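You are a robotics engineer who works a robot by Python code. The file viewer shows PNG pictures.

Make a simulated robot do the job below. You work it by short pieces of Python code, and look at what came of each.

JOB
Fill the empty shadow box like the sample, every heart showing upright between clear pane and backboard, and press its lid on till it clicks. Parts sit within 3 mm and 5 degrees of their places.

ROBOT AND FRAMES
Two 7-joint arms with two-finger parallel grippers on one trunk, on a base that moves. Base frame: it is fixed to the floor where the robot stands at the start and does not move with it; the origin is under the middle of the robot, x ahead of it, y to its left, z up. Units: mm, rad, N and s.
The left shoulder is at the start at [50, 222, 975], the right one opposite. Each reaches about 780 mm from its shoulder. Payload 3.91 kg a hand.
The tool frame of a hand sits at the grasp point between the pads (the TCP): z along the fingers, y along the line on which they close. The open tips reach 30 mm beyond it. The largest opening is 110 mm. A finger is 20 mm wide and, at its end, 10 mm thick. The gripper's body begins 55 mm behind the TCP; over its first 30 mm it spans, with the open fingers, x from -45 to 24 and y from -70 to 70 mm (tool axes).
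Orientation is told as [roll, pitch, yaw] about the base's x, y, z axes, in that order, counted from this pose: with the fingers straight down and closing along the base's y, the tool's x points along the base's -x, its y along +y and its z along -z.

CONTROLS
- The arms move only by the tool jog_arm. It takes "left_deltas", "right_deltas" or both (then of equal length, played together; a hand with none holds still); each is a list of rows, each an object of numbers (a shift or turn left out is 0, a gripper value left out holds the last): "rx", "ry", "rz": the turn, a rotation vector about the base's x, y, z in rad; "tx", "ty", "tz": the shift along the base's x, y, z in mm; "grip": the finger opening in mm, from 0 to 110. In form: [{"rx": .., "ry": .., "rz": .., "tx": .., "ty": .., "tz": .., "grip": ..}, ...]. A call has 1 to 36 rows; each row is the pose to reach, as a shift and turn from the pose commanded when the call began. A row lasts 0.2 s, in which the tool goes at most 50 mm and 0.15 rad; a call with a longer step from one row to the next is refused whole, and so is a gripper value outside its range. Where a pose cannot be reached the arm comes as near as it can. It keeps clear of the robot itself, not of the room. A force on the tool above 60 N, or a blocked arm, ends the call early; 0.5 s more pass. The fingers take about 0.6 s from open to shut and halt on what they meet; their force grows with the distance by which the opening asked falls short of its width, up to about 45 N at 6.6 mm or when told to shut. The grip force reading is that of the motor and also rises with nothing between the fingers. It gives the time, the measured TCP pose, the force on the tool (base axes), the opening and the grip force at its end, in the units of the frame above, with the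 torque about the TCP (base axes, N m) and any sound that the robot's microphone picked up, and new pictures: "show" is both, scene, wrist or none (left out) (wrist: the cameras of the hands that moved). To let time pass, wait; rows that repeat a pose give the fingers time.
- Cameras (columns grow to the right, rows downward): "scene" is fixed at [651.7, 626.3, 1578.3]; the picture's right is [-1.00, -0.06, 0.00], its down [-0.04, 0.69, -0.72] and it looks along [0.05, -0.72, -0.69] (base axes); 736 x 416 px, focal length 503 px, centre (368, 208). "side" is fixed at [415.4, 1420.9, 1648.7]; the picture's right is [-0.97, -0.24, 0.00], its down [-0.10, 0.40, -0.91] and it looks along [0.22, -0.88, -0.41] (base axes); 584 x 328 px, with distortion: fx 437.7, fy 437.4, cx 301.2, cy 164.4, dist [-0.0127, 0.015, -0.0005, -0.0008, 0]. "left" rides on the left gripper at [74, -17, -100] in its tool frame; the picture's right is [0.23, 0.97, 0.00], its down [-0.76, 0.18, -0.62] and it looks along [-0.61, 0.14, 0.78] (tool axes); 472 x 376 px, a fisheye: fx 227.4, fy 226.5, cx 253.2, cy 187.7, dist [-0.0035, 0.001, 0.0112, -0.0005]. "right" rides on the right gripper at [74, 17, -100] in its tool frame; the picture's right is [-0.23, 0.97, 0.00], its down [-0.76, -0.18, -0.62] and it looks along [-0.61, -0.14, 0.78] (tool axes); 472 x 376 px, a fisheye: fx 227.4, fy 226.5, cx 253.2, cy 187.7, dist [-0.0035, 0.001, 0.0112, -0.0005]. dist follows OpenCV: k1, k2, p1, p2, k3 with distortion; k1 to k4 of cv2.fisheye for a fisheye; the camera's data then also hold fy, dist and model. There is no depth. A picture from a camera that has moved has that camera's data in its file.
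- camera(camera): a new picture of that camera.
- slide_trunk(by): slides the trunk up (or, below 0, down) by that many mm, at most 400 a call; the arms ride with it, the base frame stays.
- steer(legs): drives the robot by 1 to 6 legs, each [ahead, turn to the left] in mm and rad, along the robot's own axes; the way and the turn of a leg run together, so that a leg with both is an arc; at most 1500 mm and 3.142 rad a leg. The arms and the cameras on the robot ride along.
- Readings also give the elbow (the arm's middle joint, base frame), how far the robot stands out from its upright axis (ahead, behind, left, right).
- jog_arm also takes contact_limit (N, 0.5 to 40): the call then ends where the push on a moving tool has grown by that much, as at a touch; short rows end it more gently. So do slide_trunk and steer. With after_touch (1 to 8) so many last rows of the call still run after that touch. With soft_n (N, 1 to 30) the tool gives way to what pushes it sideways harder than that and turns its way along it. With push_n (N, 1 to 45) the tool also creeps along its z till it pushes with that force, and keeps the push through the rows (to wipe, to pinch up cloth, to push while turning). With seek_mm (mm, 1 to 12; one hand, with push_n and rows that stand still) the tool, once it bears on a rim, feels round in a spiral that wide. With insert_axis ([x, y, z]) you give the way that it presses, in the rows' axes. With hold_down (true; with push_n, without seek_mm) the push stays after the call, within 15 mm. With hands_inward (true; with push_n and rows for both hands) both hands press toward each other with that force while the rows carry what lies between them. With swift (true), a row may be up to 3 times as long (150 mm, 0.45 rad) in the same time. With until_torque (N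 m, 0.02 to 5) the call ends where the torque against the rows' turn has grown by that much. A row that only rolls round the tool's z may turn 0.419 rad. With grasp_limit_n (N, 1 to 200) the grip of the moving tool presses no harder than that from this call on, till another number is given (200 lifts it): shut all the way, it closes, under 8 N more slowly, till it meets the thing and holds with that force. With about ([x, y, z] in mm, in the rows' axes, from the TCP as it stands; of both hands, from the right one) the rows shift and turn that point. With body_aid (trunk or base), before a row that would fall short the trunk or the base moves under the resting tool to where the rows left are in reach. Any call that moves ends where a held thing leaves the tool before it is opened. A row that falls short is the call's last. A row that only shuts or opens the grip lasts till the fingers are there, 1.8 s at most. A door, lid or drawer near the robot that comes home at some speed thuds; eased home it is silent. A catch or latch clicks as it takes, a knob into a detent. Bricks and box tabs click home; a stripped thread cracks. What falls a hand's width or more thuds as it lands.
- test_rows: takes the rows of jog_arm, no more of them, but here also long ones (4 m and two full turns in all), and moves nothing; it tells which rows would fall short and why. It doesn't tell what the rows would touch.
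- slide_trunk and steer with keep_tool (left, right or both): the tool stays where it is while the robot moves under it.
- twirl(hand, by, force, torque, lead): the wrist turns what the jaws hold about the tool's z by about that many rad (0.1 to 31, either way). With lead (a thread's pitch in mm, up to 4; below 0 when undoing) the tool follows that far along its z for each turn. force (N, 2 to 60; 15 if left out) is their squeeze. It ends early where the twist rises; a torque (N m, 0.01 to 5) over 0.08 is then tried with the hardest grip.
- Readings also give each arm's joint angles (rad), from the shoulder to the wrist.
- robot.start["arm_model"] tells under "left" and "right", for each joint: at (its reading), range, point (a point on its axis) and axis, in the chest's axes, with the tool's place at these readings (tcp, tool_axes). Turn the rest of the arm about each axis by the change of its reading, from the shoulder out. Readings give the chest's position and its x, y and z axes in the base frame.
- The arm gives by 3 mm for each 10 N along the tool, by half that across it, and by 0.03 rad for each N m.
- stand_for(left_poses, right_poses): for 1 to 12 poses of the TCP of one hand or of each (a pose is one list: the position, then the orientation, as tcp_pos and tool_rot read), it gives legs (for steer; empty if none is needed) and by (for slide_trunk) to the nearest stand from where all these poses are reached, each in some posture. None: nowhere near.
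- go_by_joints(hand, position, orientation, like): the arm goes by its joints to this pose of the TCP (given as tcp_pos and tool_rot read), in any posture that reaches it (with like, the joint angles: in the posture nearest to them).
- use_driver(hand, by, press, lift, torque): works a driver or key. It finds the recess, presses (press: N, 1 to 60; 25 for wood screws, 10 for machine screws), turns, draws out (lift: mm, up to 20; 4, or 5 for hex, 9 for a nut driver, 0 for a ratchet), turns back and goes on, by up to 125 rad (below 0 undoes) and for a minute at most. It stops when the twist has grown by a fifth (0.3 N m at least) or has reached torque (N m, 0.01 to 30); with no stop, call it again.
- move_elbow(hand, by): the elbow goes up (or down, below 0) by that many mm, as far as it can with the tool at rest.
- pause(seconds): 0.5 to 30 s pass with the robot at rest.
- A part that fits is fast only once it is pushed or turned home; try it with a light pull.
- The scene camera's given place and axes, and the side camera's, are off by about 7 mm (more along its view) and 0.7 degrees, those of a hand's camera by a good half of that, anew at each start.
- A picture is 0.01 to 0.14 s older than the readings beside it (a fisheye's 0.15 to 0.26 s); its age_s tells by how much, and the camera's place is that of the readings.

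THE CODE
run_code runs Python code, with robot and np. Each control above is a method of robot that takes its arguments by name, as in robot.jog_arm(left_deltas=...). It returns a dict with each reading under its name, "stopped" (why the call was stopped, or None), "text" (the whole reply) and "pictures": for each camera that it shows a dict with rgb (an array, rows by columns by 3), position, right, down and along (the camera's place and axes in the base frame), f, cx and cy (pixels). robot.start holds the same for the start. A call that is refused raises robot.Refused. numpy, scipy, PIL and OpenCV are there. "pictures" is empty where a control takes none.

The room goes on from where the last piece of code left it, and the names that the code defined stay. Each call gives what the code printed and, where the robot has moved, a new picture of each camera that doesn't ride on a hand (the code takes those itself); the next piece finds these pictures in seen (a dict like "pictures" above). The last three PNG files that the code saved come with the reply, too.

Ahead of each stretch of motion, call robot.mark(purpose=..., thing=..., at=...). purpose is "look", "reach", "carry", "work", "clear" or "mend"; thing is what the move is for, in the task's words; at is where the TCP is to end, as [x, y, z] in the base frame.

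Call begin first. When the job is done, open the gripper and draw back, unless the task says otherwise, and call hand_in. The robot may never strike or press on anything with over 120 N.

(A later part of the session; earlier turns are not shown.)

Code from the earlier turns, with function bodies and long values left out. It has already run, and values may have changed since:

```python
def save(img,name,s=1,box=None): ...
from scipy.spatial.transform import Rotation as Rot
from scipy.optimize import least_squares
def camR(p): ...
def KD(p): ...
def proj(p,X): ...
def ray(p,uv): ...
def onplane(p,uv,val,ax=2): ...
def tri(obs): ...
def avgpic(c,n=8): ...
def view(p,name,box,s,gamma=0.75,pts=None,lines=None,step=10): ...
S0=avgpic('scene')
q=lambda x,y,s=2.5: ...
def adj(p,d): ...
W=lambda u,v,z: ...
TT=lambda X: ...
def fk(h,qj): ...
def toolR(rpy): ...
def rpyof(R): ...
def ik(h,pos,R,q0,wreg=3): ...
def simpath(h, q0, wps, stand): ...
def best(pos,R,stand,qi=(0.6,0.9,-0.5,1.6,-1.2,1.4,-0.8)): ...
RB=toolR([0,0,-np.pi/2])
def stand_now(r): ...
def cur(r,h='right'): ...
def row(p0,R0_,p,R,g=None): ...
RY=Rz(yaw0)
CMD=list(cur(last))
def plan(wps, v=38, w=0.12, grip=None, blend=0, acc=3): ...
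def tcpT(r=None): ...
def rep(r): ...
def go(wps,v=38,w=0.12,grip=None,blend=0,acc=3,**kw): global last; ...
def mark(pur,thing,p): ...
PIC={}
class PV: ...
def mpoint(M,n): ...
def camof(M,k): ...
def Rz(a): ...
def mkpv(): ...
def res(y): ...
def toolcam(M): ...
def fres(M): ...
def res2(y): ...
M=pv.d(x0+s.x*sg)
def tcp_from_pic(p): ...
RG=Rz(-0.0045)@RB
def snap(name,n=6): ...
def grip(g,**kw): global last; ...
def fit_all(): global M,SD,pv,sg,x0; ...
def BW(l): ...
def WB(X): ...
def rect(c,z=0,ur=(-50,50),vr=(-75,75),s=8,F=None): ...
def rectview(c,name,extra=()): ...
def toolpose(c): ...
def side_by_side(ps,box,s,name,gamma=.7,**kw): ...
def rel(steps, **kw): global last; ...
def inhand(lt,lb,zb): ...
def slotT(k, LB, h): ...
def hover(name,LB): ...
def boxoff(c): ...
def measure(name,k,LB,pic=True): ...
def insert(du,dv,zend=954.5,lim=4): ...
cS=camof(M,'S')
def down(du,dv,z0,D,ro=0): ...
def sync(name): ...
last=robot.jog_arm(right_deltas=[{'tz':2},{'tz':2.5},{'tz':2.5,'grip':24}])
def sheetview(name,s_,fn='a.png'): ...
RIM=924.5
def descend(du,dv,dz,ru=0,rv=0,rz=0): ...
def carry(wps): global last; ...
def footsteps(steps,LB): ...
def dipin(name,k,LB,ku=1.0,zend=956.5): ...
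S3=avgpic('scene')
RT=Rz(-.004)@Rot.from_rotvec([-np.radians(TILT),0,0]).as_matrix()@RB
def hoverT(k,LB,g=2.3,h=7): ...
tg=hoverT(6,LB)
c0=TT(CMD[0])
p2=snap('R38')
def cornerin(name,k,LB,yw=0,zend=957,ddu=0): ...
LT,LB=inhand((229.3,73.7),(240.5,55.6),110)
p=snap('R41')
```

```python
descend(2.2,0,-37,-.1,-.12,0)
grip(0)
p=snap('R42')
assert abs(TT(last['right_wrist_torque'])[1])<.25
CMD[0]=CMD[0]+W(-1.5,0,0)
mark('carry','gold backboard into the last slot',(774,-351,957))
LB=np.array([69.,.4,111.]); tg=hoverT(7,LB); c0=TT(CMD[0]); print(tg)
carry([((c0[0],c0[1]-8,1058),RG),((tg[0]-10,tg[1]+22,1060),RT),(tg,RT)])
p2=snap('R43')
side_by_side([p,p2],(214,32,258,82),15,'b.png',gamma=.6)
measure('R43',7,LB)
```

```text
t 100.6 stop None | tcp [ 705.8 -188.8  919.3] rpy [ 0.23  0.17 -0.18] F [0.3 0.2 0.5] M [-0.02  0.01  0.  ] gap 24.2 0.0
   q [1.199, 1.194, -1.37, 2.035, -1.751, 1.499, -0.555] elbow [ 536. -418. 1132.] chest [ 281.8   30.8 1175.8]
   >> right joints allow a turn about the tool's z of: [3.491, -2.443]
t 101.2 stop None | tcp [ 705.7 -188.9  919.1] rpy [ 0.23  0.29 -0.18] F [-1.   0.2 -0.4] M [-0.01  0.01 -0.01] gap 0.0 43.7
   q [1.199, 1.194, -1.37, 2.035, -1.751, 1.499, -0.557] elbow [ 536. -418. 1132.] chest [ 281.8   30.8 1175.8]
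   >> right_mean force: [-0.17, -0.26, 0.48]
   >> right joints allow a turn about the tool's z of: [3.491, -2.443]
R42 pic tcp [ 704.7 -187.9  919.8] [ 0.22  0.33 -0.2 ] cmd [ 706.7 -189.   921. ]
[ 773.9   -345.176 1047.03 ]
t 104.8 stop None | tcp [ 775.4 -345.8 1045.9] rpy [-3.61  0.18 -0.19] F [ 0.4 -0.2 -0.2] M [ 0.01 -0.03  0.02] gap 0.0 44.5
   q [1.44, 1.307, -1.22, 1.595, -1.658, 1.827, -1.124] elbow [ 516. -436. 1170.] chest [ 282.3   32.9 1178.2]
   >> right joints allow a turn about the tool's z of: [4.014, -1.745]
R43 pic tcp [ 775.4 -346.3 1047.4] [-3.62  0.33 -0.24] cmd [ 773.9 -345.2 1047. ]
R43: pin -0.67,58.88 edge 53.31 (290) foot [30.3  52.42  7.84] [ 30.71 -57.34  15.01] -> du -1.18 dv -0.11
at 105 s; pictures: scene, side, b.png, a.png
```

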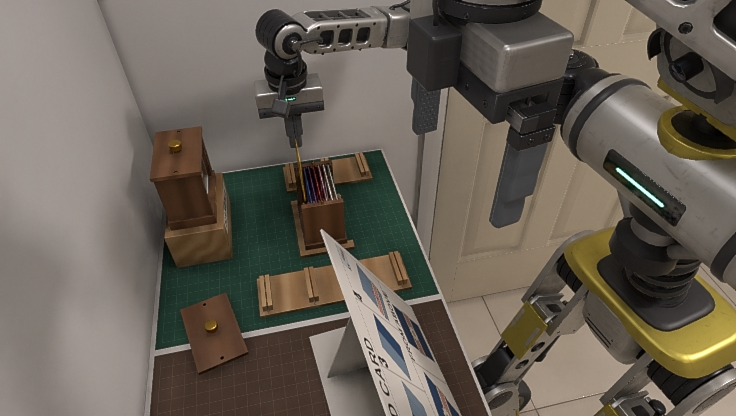

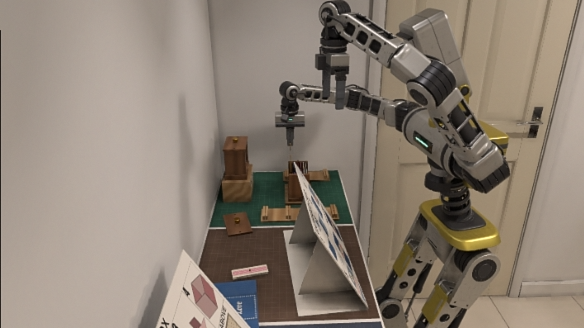

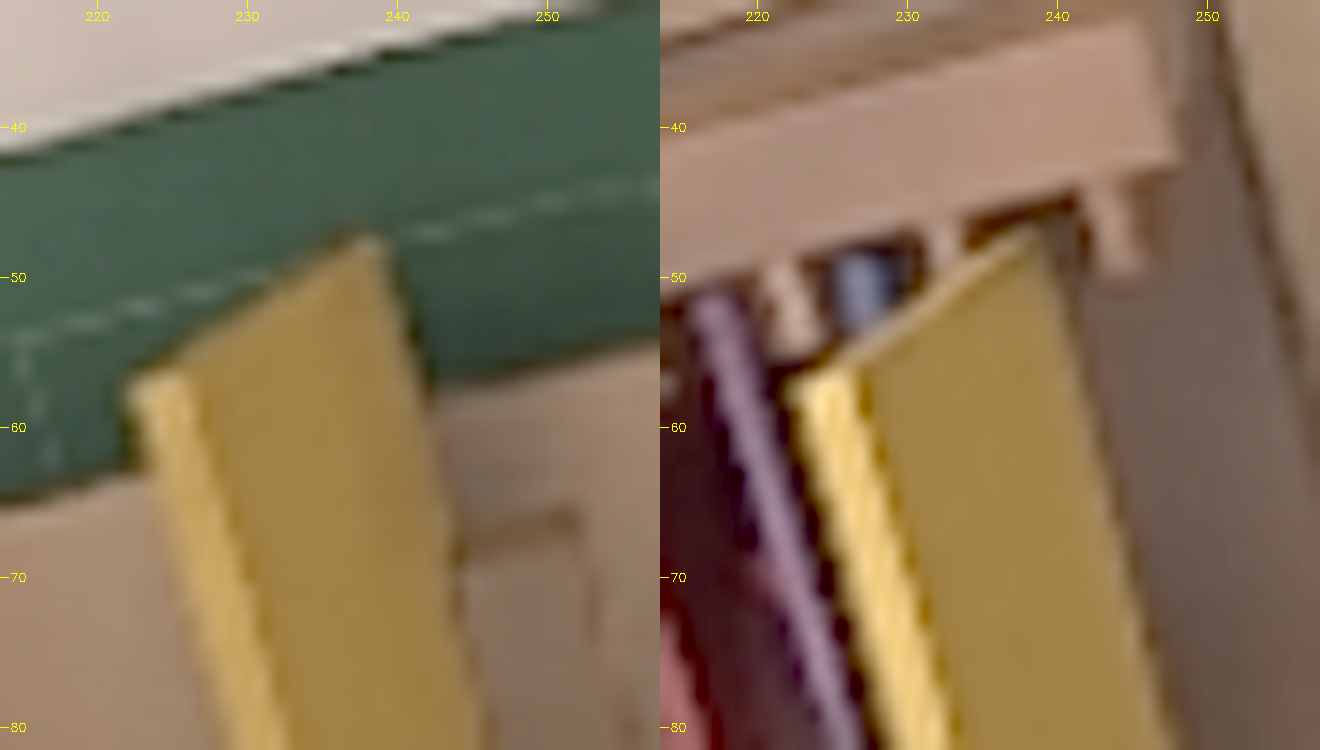

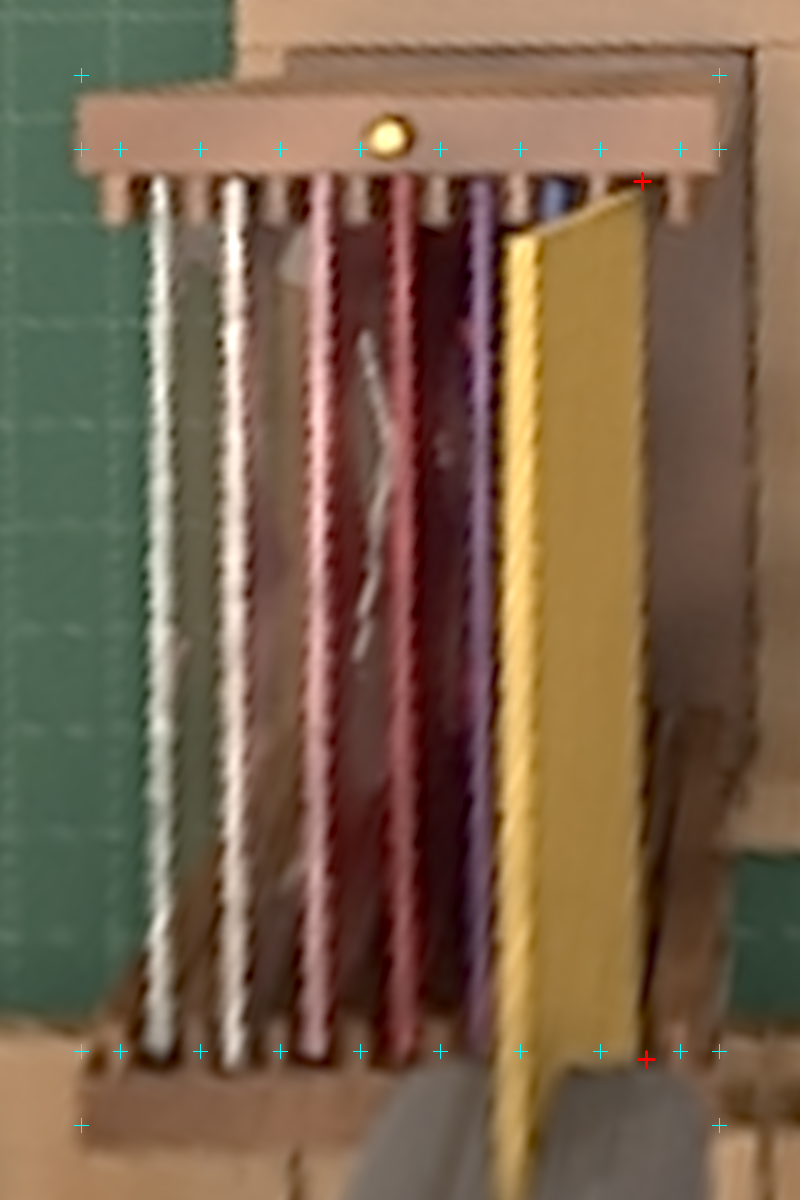

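```python
LT,LB=inhand((224.3,56.3),(238.2,46.9),109.7)
cornerin('R43',7,LB,ddu=.5)
p=snap('R44'); view(p,'a.png',(100,10,300,240),5)
```

```text
LT [69.102  0.397 11.2  ] LB [ 68.619   0.744 109.7  ]
R43: pin -0.67,58.88 edge 53.31 (290) foot [30.65 52.13  9.15] [ 31.07 -57.64  16.33] -> du -1.53 dv 0.19
h 8.323839614920075 g0 1.1854506018719988 du -0.7335919386399183 o [-3.614  0.253 -0.212] e [ 1.498 -0.883 -0.396] dend 77.20000000000005
t 109.8 stop None | tcp [ 773.  -351.9  957. ] rpy [-0.17 -0.06 -0.12] F [0.9 1.7 0.1] M [ 0.12 -0.03  0.  ] gap 0.0 44.5
   q [1.246, 1.354, -1.283, 1.588, -1.644, 1.541, -1.164] elbow [ 502. -448. 1156.] chest [ 282.3   33.2 1178.2]
   >> right joints allow a turn about the tool's z of: [4.014, -1.745]
R44 pic tcp [ 772.9 -352.   956.9] [-0.18 -0.13 -0.12] cmd [ 772.9 -352.2  957.3]
at 110 s; pictures: scene, side, a.png
```

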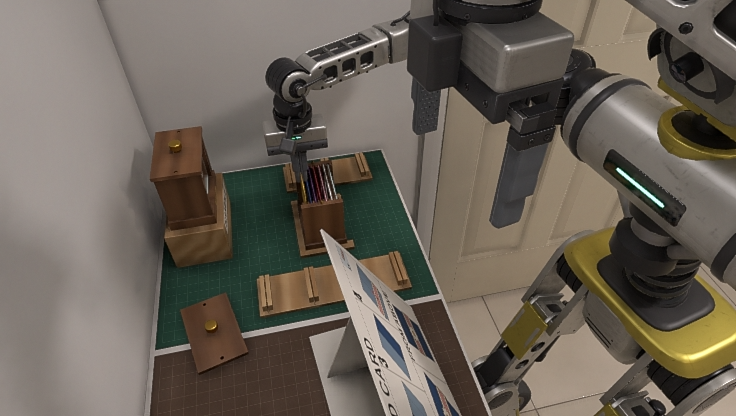

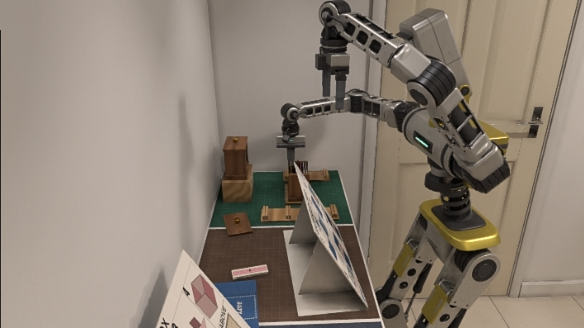

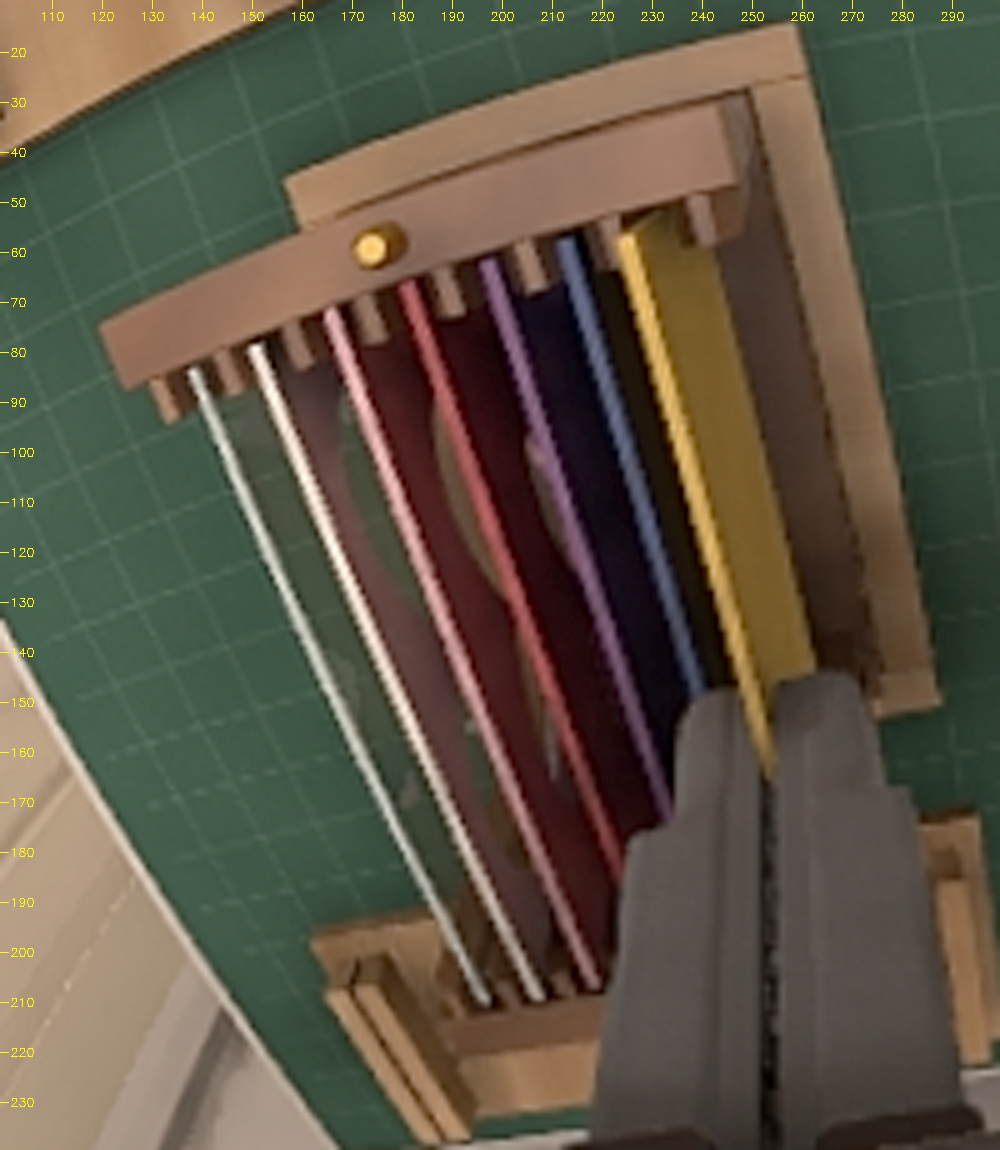

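```python
mark('clear','gold backboard',(790,-300,1010))
grip(24)
p=snap('R45'); view(p,'a.png',(100,10,300,240),5); sync('R45')
go([((774,-349,980),RG),((790,-300,1010),RG)],v=32,blend=8,grip=44)
p=snap('R46')
c36=camof(M,'R36'); c11=camof(M,'R11'); c1=camof(M,'R1'); c37=camof(M,'R37')
print(tri([(c36,(343,42)),(c11,q(1022,93)),(cS,(211,324.3))]))
for c,uvs in ((c36,[(324.3,109.3),(386,85.7),(354.3,90)]),(c11,[q(964,247),q(1090,202),q(1028,208)]),(c1,[(246.5,145.3),(254.3,166.7),(288.7,134),(294.3,156.3)])):
    print([TT(onplane(c,uv,811)).round(1) for uv in uvs])
view(c37,'b.png',(300,0,450,150),7)
side_by_side([S0,S3],(190,305,232,345),14,'c.png')
```

```text
t 110.4 stop None | tcp [ 772.8 -353.1  957. ] rpy [-0.17 -0.06 -0.24] F [ 0.4  1.1 -0.9] M [-0.02 -0.   -0.02] gap 24.2 0.0
   q [1.244, 1.354, -1.283, 1.587, -1.644, 1.541, -1.166] elbow [ 502. -443. 1157.] chest [ 282.2   33.  1178.2]
   >> right_mean force: [-0.2, 0.48, 0.25]
   >> right joints allow a turn about the tool's z of: [4.014, -1.745]
R45 pic tcp [ 772.5 -352.7  956.9] [-0.17  0.01 -0.18] cmd [ 772.9 -352.2  957.3]
t 112.0 stop None | tcp [ 788.4 -299.5 1009.3] rpy [-0.17 -0.06 -0.24] F [ 0.2 -0.2 -0.5] M [-0.01  0.02 -0.01] gap 44.1 0.1
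   q [1.353, 1.229, -1.218, 1.607, -1.644, 1.719, -1.03] elbow [ 537. -429. 1160.] chest [ 282.2   32.9 1178.2]
   >> right joints allow a turn about the tool's z of: [4.014, -1.92]
R46 pic tcp [ 788.6 -299.8 1010.7] [-0.17 -0.13 -0.2 ] cmd [ 790. -300. 1010.]
(array([966.508, 160.173, 827.677]), [array([-1.6,  0.6]), array([ 0.6, -0.3]), array([-0.6,  0.1])])
[array([ 949.3, -198.3,  811. ]), array([1031.8, -177.3,  811. ]), array([ 988.5, -179.1,  811. ])]
[array([ 947.5, -198.5,  811. ]), array([1029.9, -178.5,  811. ]), array([ 986.7, -180.5,  811. ])]
[array([ 948.3, -198.7,  811. ]), array([1030.6, -178. ,  811. ]), array([913.7, -66.2, 811. ]), array([995.2, -45. , 811. ])]
at 112 s; pictures: scene, side, a.png, b.png, c.png
```

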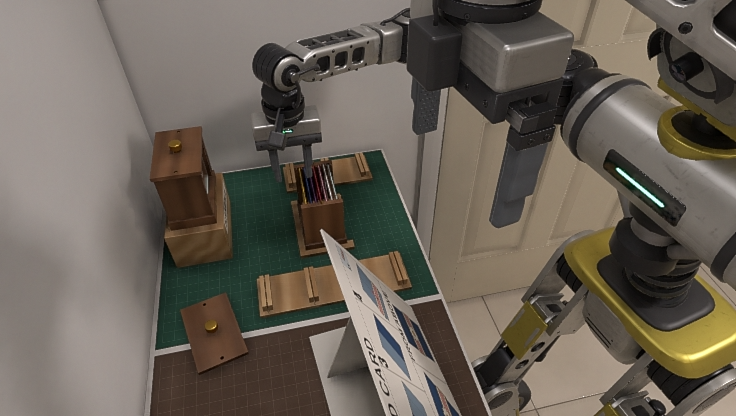

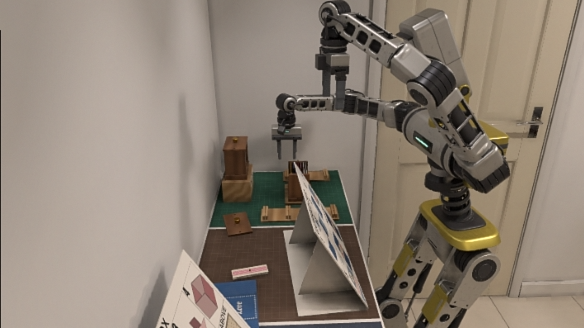

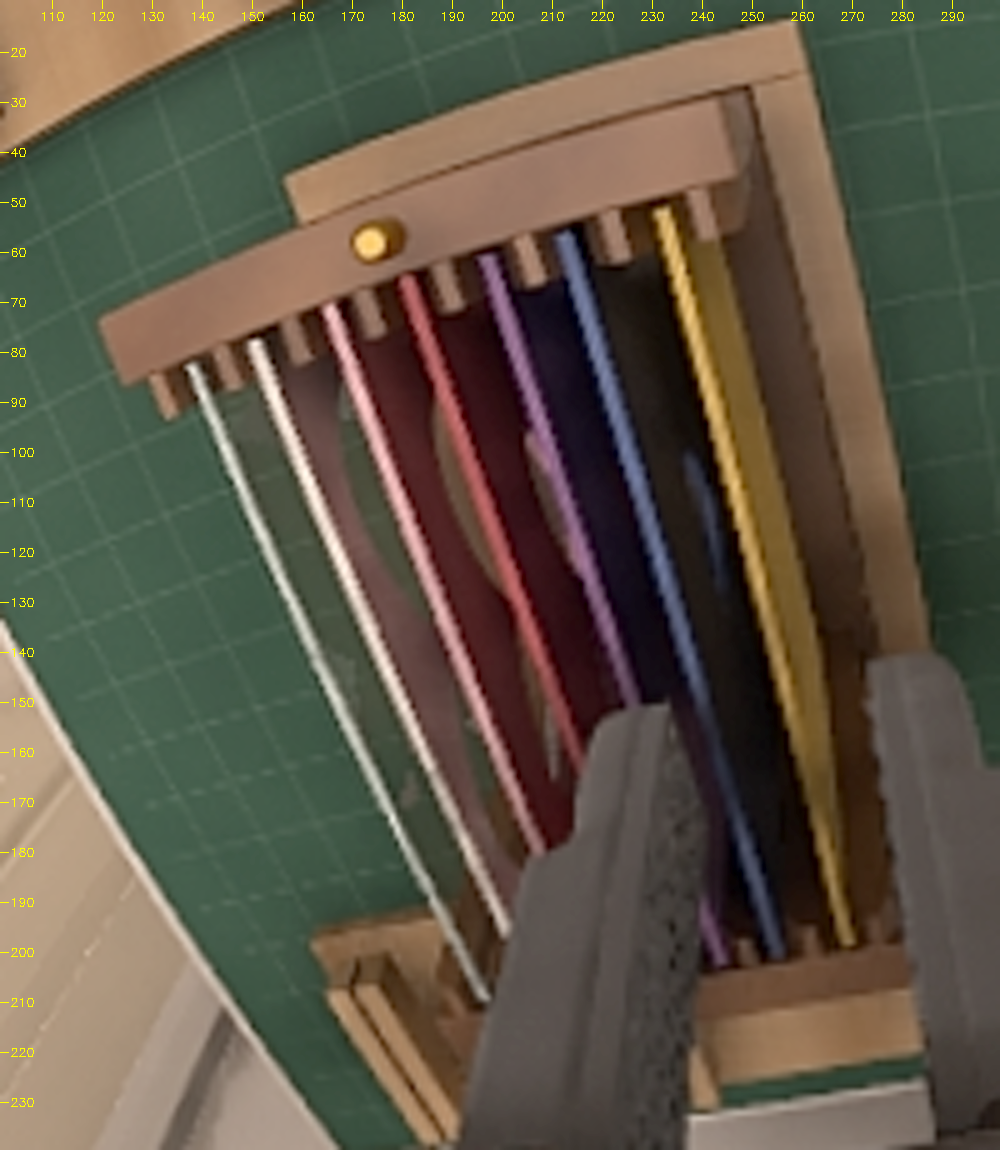

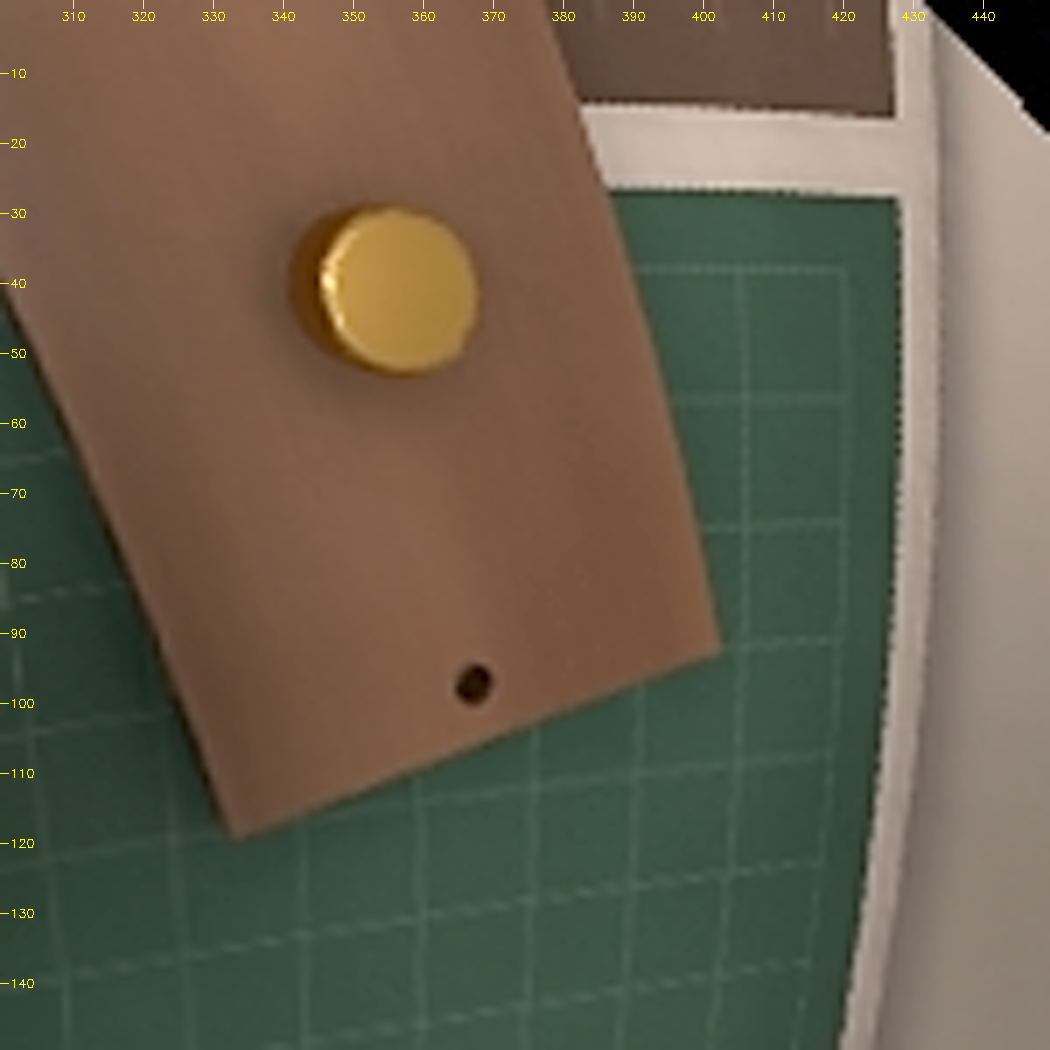

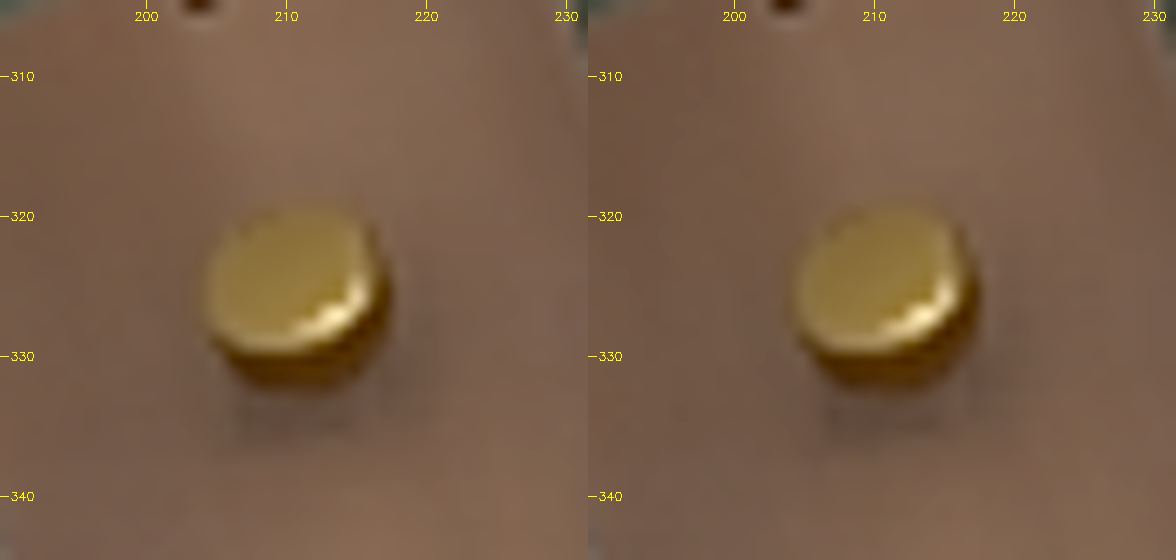

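```python
RL=Rz(np.radians(14.3))@RB
mark('reach','lid, by its knob',(972,-122,843))
last=robot.steer(legs=[[50,0.16]]); rep(last); print(last['robot x, y, heading'])
p=snap('R47'); sync('R47')
rows,_,_=plan([((965,-128,935),RL),((972,-122,880),RL),((972,-122,841),RL)],v=32,blend=12)
print(robot.test_rows(right_deltas=rows)['text'])
st=stand_now(last); print(st, st[:3]+Rz(st[3])@[50,-222,0])
simpath('right',last['right_joint angles'],[('hov',(972,-122,880,-75.7)),('grasp',(972,-122,843,-75.7))],st)
save(p['rgb'],'r.png',2.5)
```

```text
t 113.6 stop None | tcp [ 883.6 -200.3 1009.5] rpy [-0.22 -0.08  9.1 ] F [-0.7 -1.   1.4] M [ 0.01 -0.02 -0.02] gap 44.1 0.1
   q [1.353, 1.229, -1.218, 1.607, -1.642, 1.719, -1.03] elbow [ 652. -367. 1158.] chest [ 331.2   44.  1178.5]
[305.1, 133.9, 0.622]
R47 pic tcp [ 884.9 -199.5 1010.8] [-0.27 -0.16  9.08] cmd [ 790. -300. 1010.]
every row is in reach
[ 331.247   44.034 1178.5      0.34 ] [ 452.339 -148.634 1178.5  ]
hov [ 1.23  0.77 -1.32  1.01 -1.78  1.45 -1.25] 0.0 0.0 elbow [ 721. -259. 1108.]
grasp [ 1.18  0.73 -1.33  0.94 -1.79  1.38 -1.28] 0.0 0.0 elbow [ 720. -249. 1093.]
at 114 s; pictures: scene, side, r.png
```

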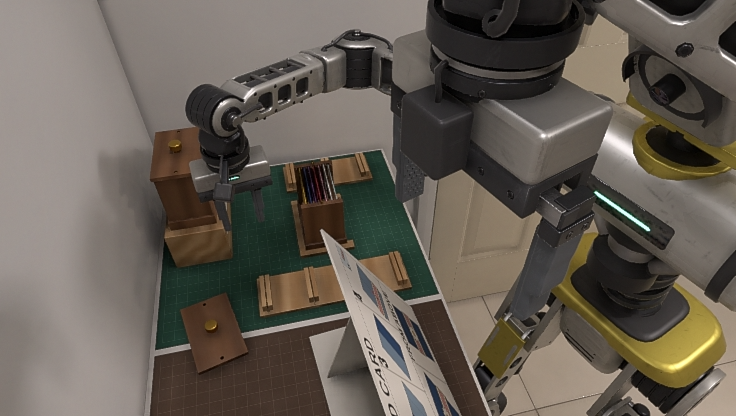

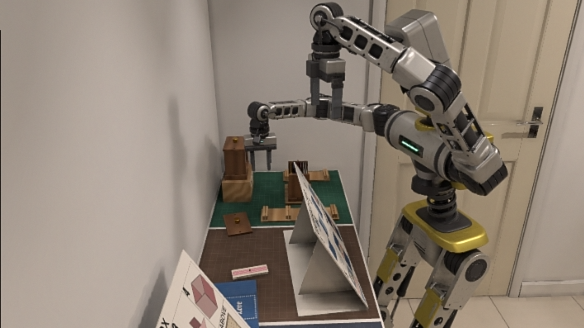

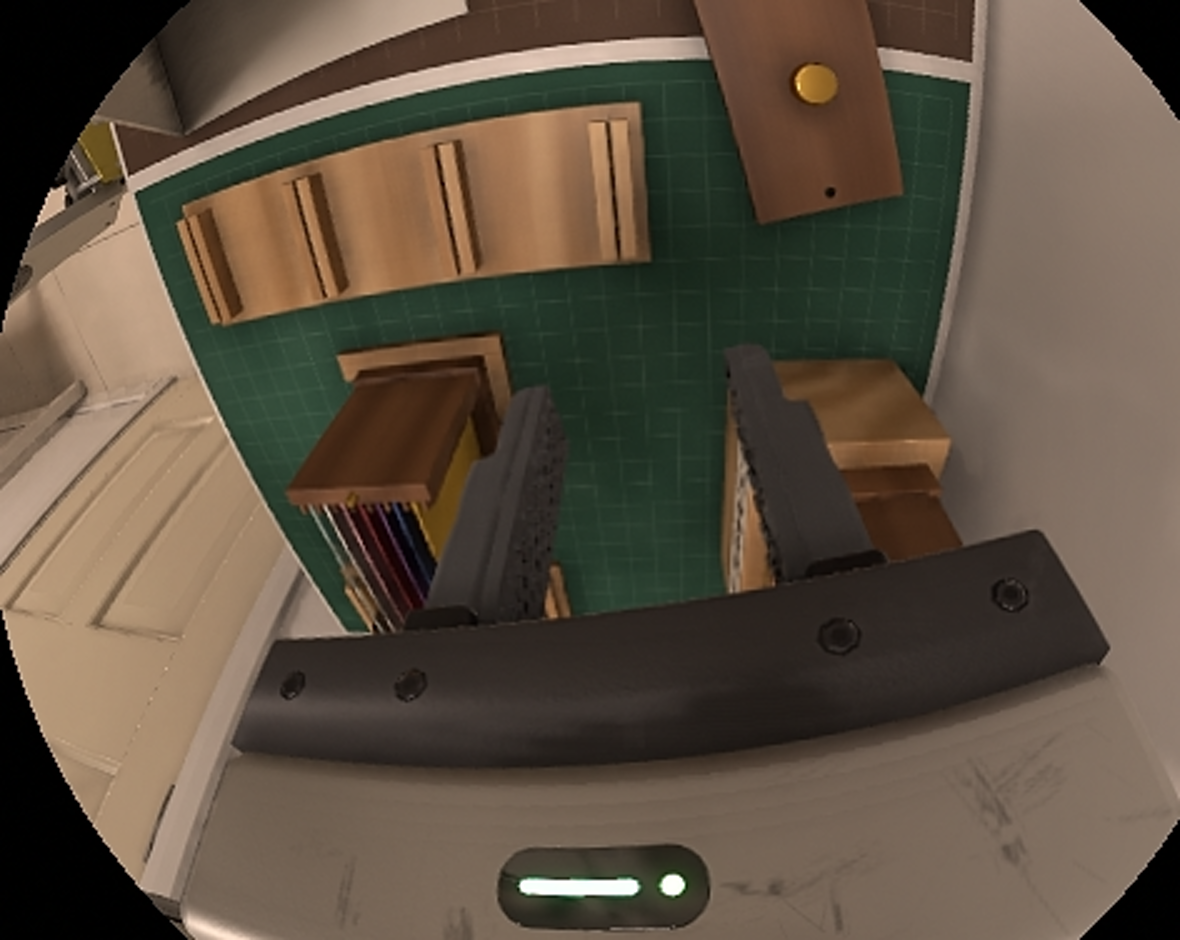

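```python
go([((965,-128,925),RL),((972,-122,873),RL)],v=30,blend=14)
p=snap('R48'); c=camof(M,'R48')
LID=np.array([972,-122,811,np.radians(14.3)])
LW=lambda l:(np.atleast_2d(l)@Rz(LID[3]).T+LID[:3])@RY.T
view(c,'a.png',(170,15,340,200),7,pts=proj(c,LW([[42.3,68.3,0],[-42.3,68.3,0],[42.3,-68.3,0],[-42.3,-68.3,0],[0,60.9,0],[0,-60.9,0],[0,0,17]])))
```

```text
t 115.8 stop None | tcp [ 971.4 -120.7  873. ] rpy [ 0.22  0.09 14.08] F [0.8 0.1 0.6] M [-0.02 -0.02 -0.03] gap 44.1 0.0
   q [1.213, 0.763, -1.307, 1.002, -1.789, 1.443, -1.26] elbow [ 720. -258. 1105.] chest [ 331.4   44.1 1178.5]
   >> right joints allow a turn about the tool's z of: [4.363, -1.745]
R48 pic tcp [ 971.  -122.1  872.7] [ 0.3   0.03 14.21] cmd [ 972. -122.  873.]
at 116 s; pictures: scene, side, a.png
```

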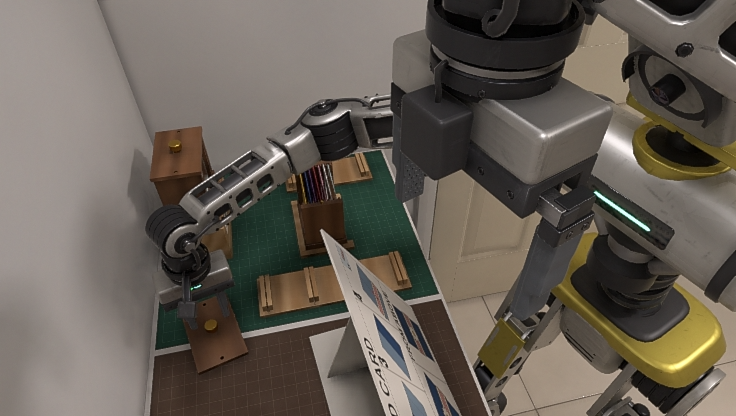

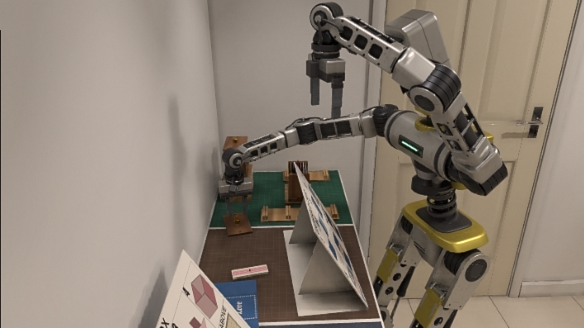

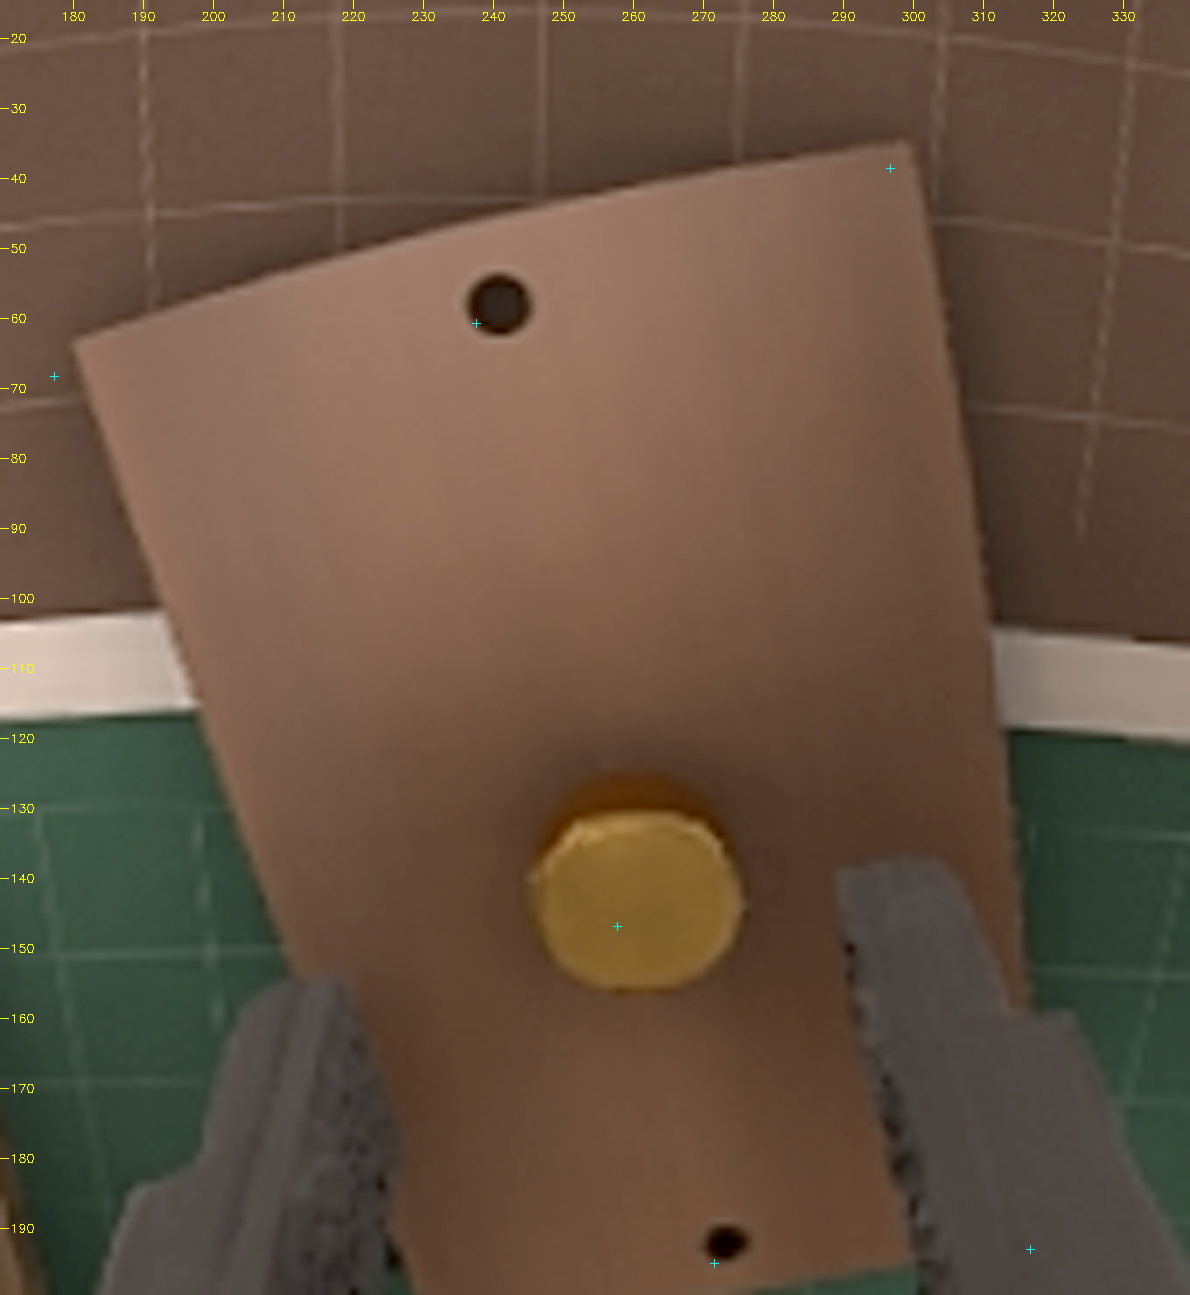

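```python
uv=np.array([(180,63.3),(299.5,34.6),(240.9,58),(273.1,192),(260.7,143.3)])
def f(x):
    L=np.array([[-x[4],x[5],0],[x[4],x[5],0],[0,61,0],[0,-61,0],[0,0,x[6]]])
    return (proj(c,(L@Rz(x[3]).T+x[:3])@RY.T)-uv).ravel()
s=least_squares(f,[972,-122,811,.25,42,68,17]); print(s.x,np.degrees(s.x[3]),s.fun)
t,R=toolpose(c); print(TT(t), (W(*s.x[:3])-t)@R)
LID=s.x[:4]
print('knob dia',np.linalg.norm(onplane(c,(245.3,142),s.x[2]+s.x[6])-onplane(c,(276,144),s.x[2]+s.x[6])),'hole',np.linalg.norm(onplane(c,(236.4,58),s.x[2])-onplane(c,(245.4,58),s.x[2])))
for dz in (0,8,10,12): print(dz,proj(c,LW([0,11,s.x[6]-dz])))
print(tri([(c,(273.1,192)),(camof(M,'R47'),q(831,192))]))
```

```text
[ 973.958 -120.48   808.149    0.245   42.712   69.917   17.023] 14.05715226347057 [-0.009 -0.077  0.025  0.069  0.071  0.008  0.274 -0.017 -0.318  0.017]
[ 971.013 -122.272  872.872] [ 0.769  3.466 64.717]
knob dia 22.244069213179188 hole 6.190641070233553
0 [[257.101 129.817]]
8 [[256.97  125.491]]
10 [[256.938 124.468]]
12 [[256.908 123.467]]
(array([999.487, 108.824, 808.977]), [array([0.8, 0.4]), array([-0.6, -0.3])])
at 116 s; pictures: none, as the robot has not moved
```

```python
descend(2.4,1.3,-31.3,-.15,0,-.05)
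p=snap('R49')
grip(0)
p2=snap('R50')
side_by_side([p,p2],(160,20,330,225),4,'a.png')
```

```text
t 117.0 stop None | tcp [ 974.8 -120.2  841. ] rpy [-0.19  0.15 14.03] F [-0.6  0.6  0.4] M [ 0.01 -0.01  0.01] gap 44.1 0.1
   q [1.175, 0.707, -1.318, 0.901, -1.801, 1.382, -1.3] elbow [ 721. -243. 1088.] chest [ 331.2   44.  1178.5]
   >> right joints allow a turn about the tool's z of: [4.363, -1.571]
R49 pic tcp [ 976.3 -120.4  840.2] [-0.07  0.28 14.13] cmd [ 974.4 -120.7  841.7]
t 117.7 stop None | tcp [ 974.8 -120.2  841.1] rpy [-0.21  0.26 14.03] F [ 0.2  0.3 -0.1] M [0.03 0.05 0.01] gap 20.4 44.7
   q [1.176, 0.707, -1.319, 0.899, -1.799, 1.384, -1.3] elbow [ 721. -243. 1088.] chest [ 331.4   44.1 1178.5]
   >> right_mean force: [0.25, 0.54, 0.25]
   >> right joints allow a turn about the tool's z of: [4.363, -1.571]
R50 pic tcp [ 976.3 -120.3  840.4] [-0.08  0.35 14.15] cmd [ 974.4 -120.7  841.7]
at 118 s; pictures: scene, side, a.png
```

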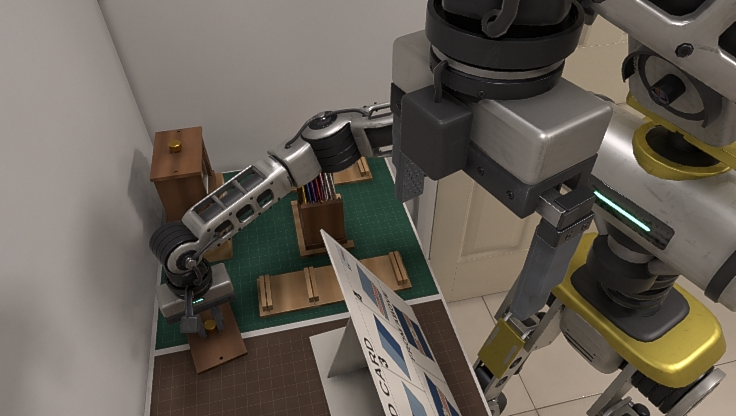

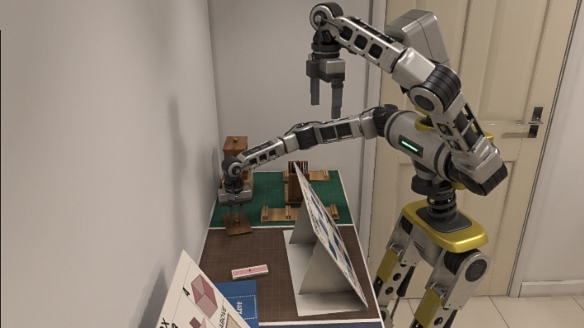

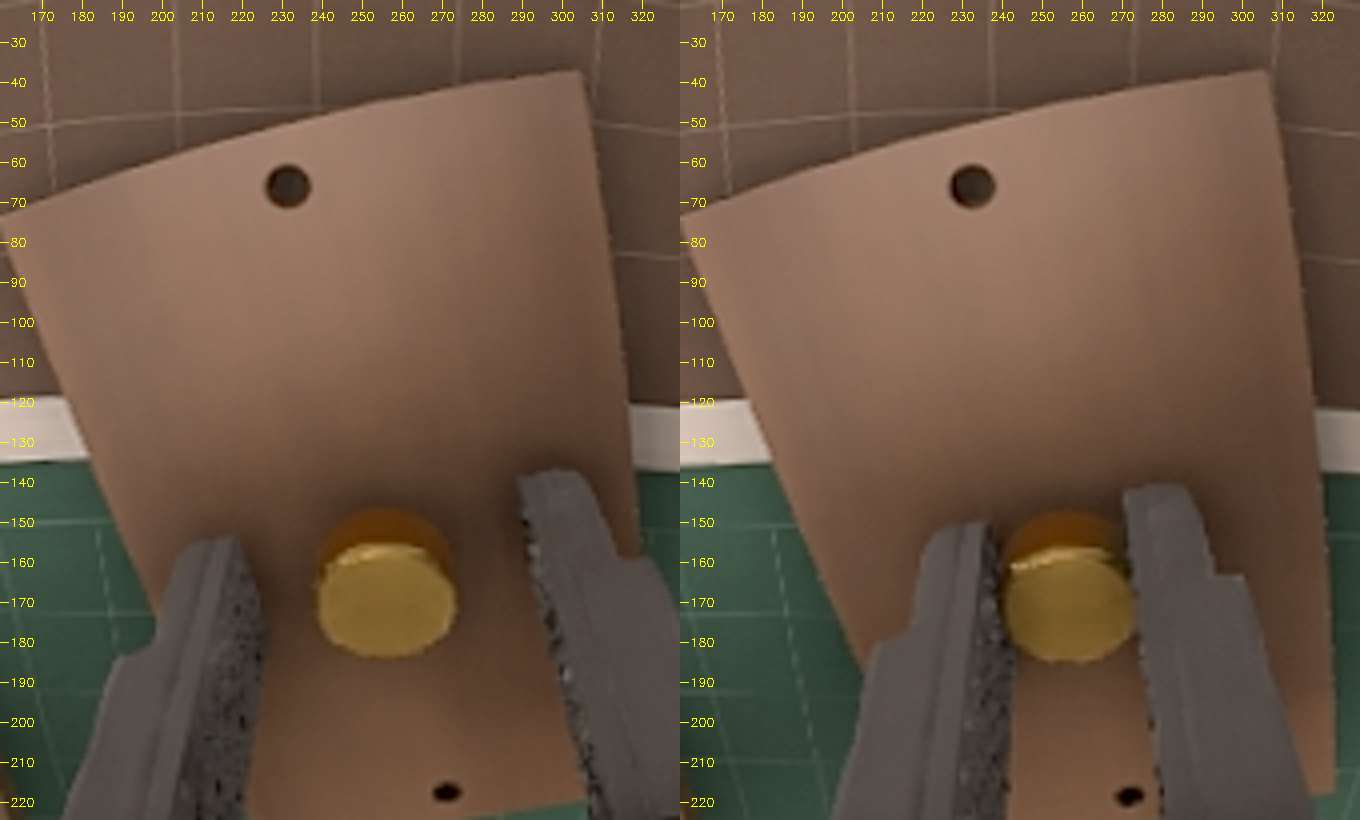

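```python
for k in ['R45','R46']: print(k,boxoff(camof(M,k)))
rectview(camof(M,'R46'),'b.png')
RP=Rz(np.radians(-.1))@RB
mark('carry','lid onto the shadow box',(744,-338,965))
go([((972,-123,940),RL),((880,-208,992),Rz(np.radians(8))@RB),((752,-330,992),RP),((744,-337.8,978),RP)],v=32,blend=14)
p=snap('R51',10); save(p['rgb'],'r.png',2.5)
side_by_side([PIC['R50'],p],(217,40,252,80),18,'a.png')
```

```text
R45 (np.float64(-1.2637413446019767), np.float64(60.31918827660665), np.float64(55.3125), 344)
R46 (np.float64(-1.0291654158753574), np.float64(59.94716909231746), np.float64(54.6875), 233)
t 121.3 stop None | tcp [ 744.5 -336.3  978.6] rpy [ 0.06  0.34 -0.18] F [ 0.5  0.9 -0.9] M [ 0.01  0.02 -0.04] gap 20.4 44.6
   q [1.211, 1.906, -1.339, 2.011, -1.511, 1.426, -1.114] elbow [ 476. -445. 1207.] chest [ 331.2   43.9 1178. ]
   >> right joints allow a turn about the tool's z of: [4.014, -1.745]
R51 pic tcp [ 743.9 -335.8  979. ] [ 0.06  0.29 -0.05] cmd [ 744.  -337.8  978. ]
at 121 s; pictures: scene, side, b.png, r.png, a.png
```

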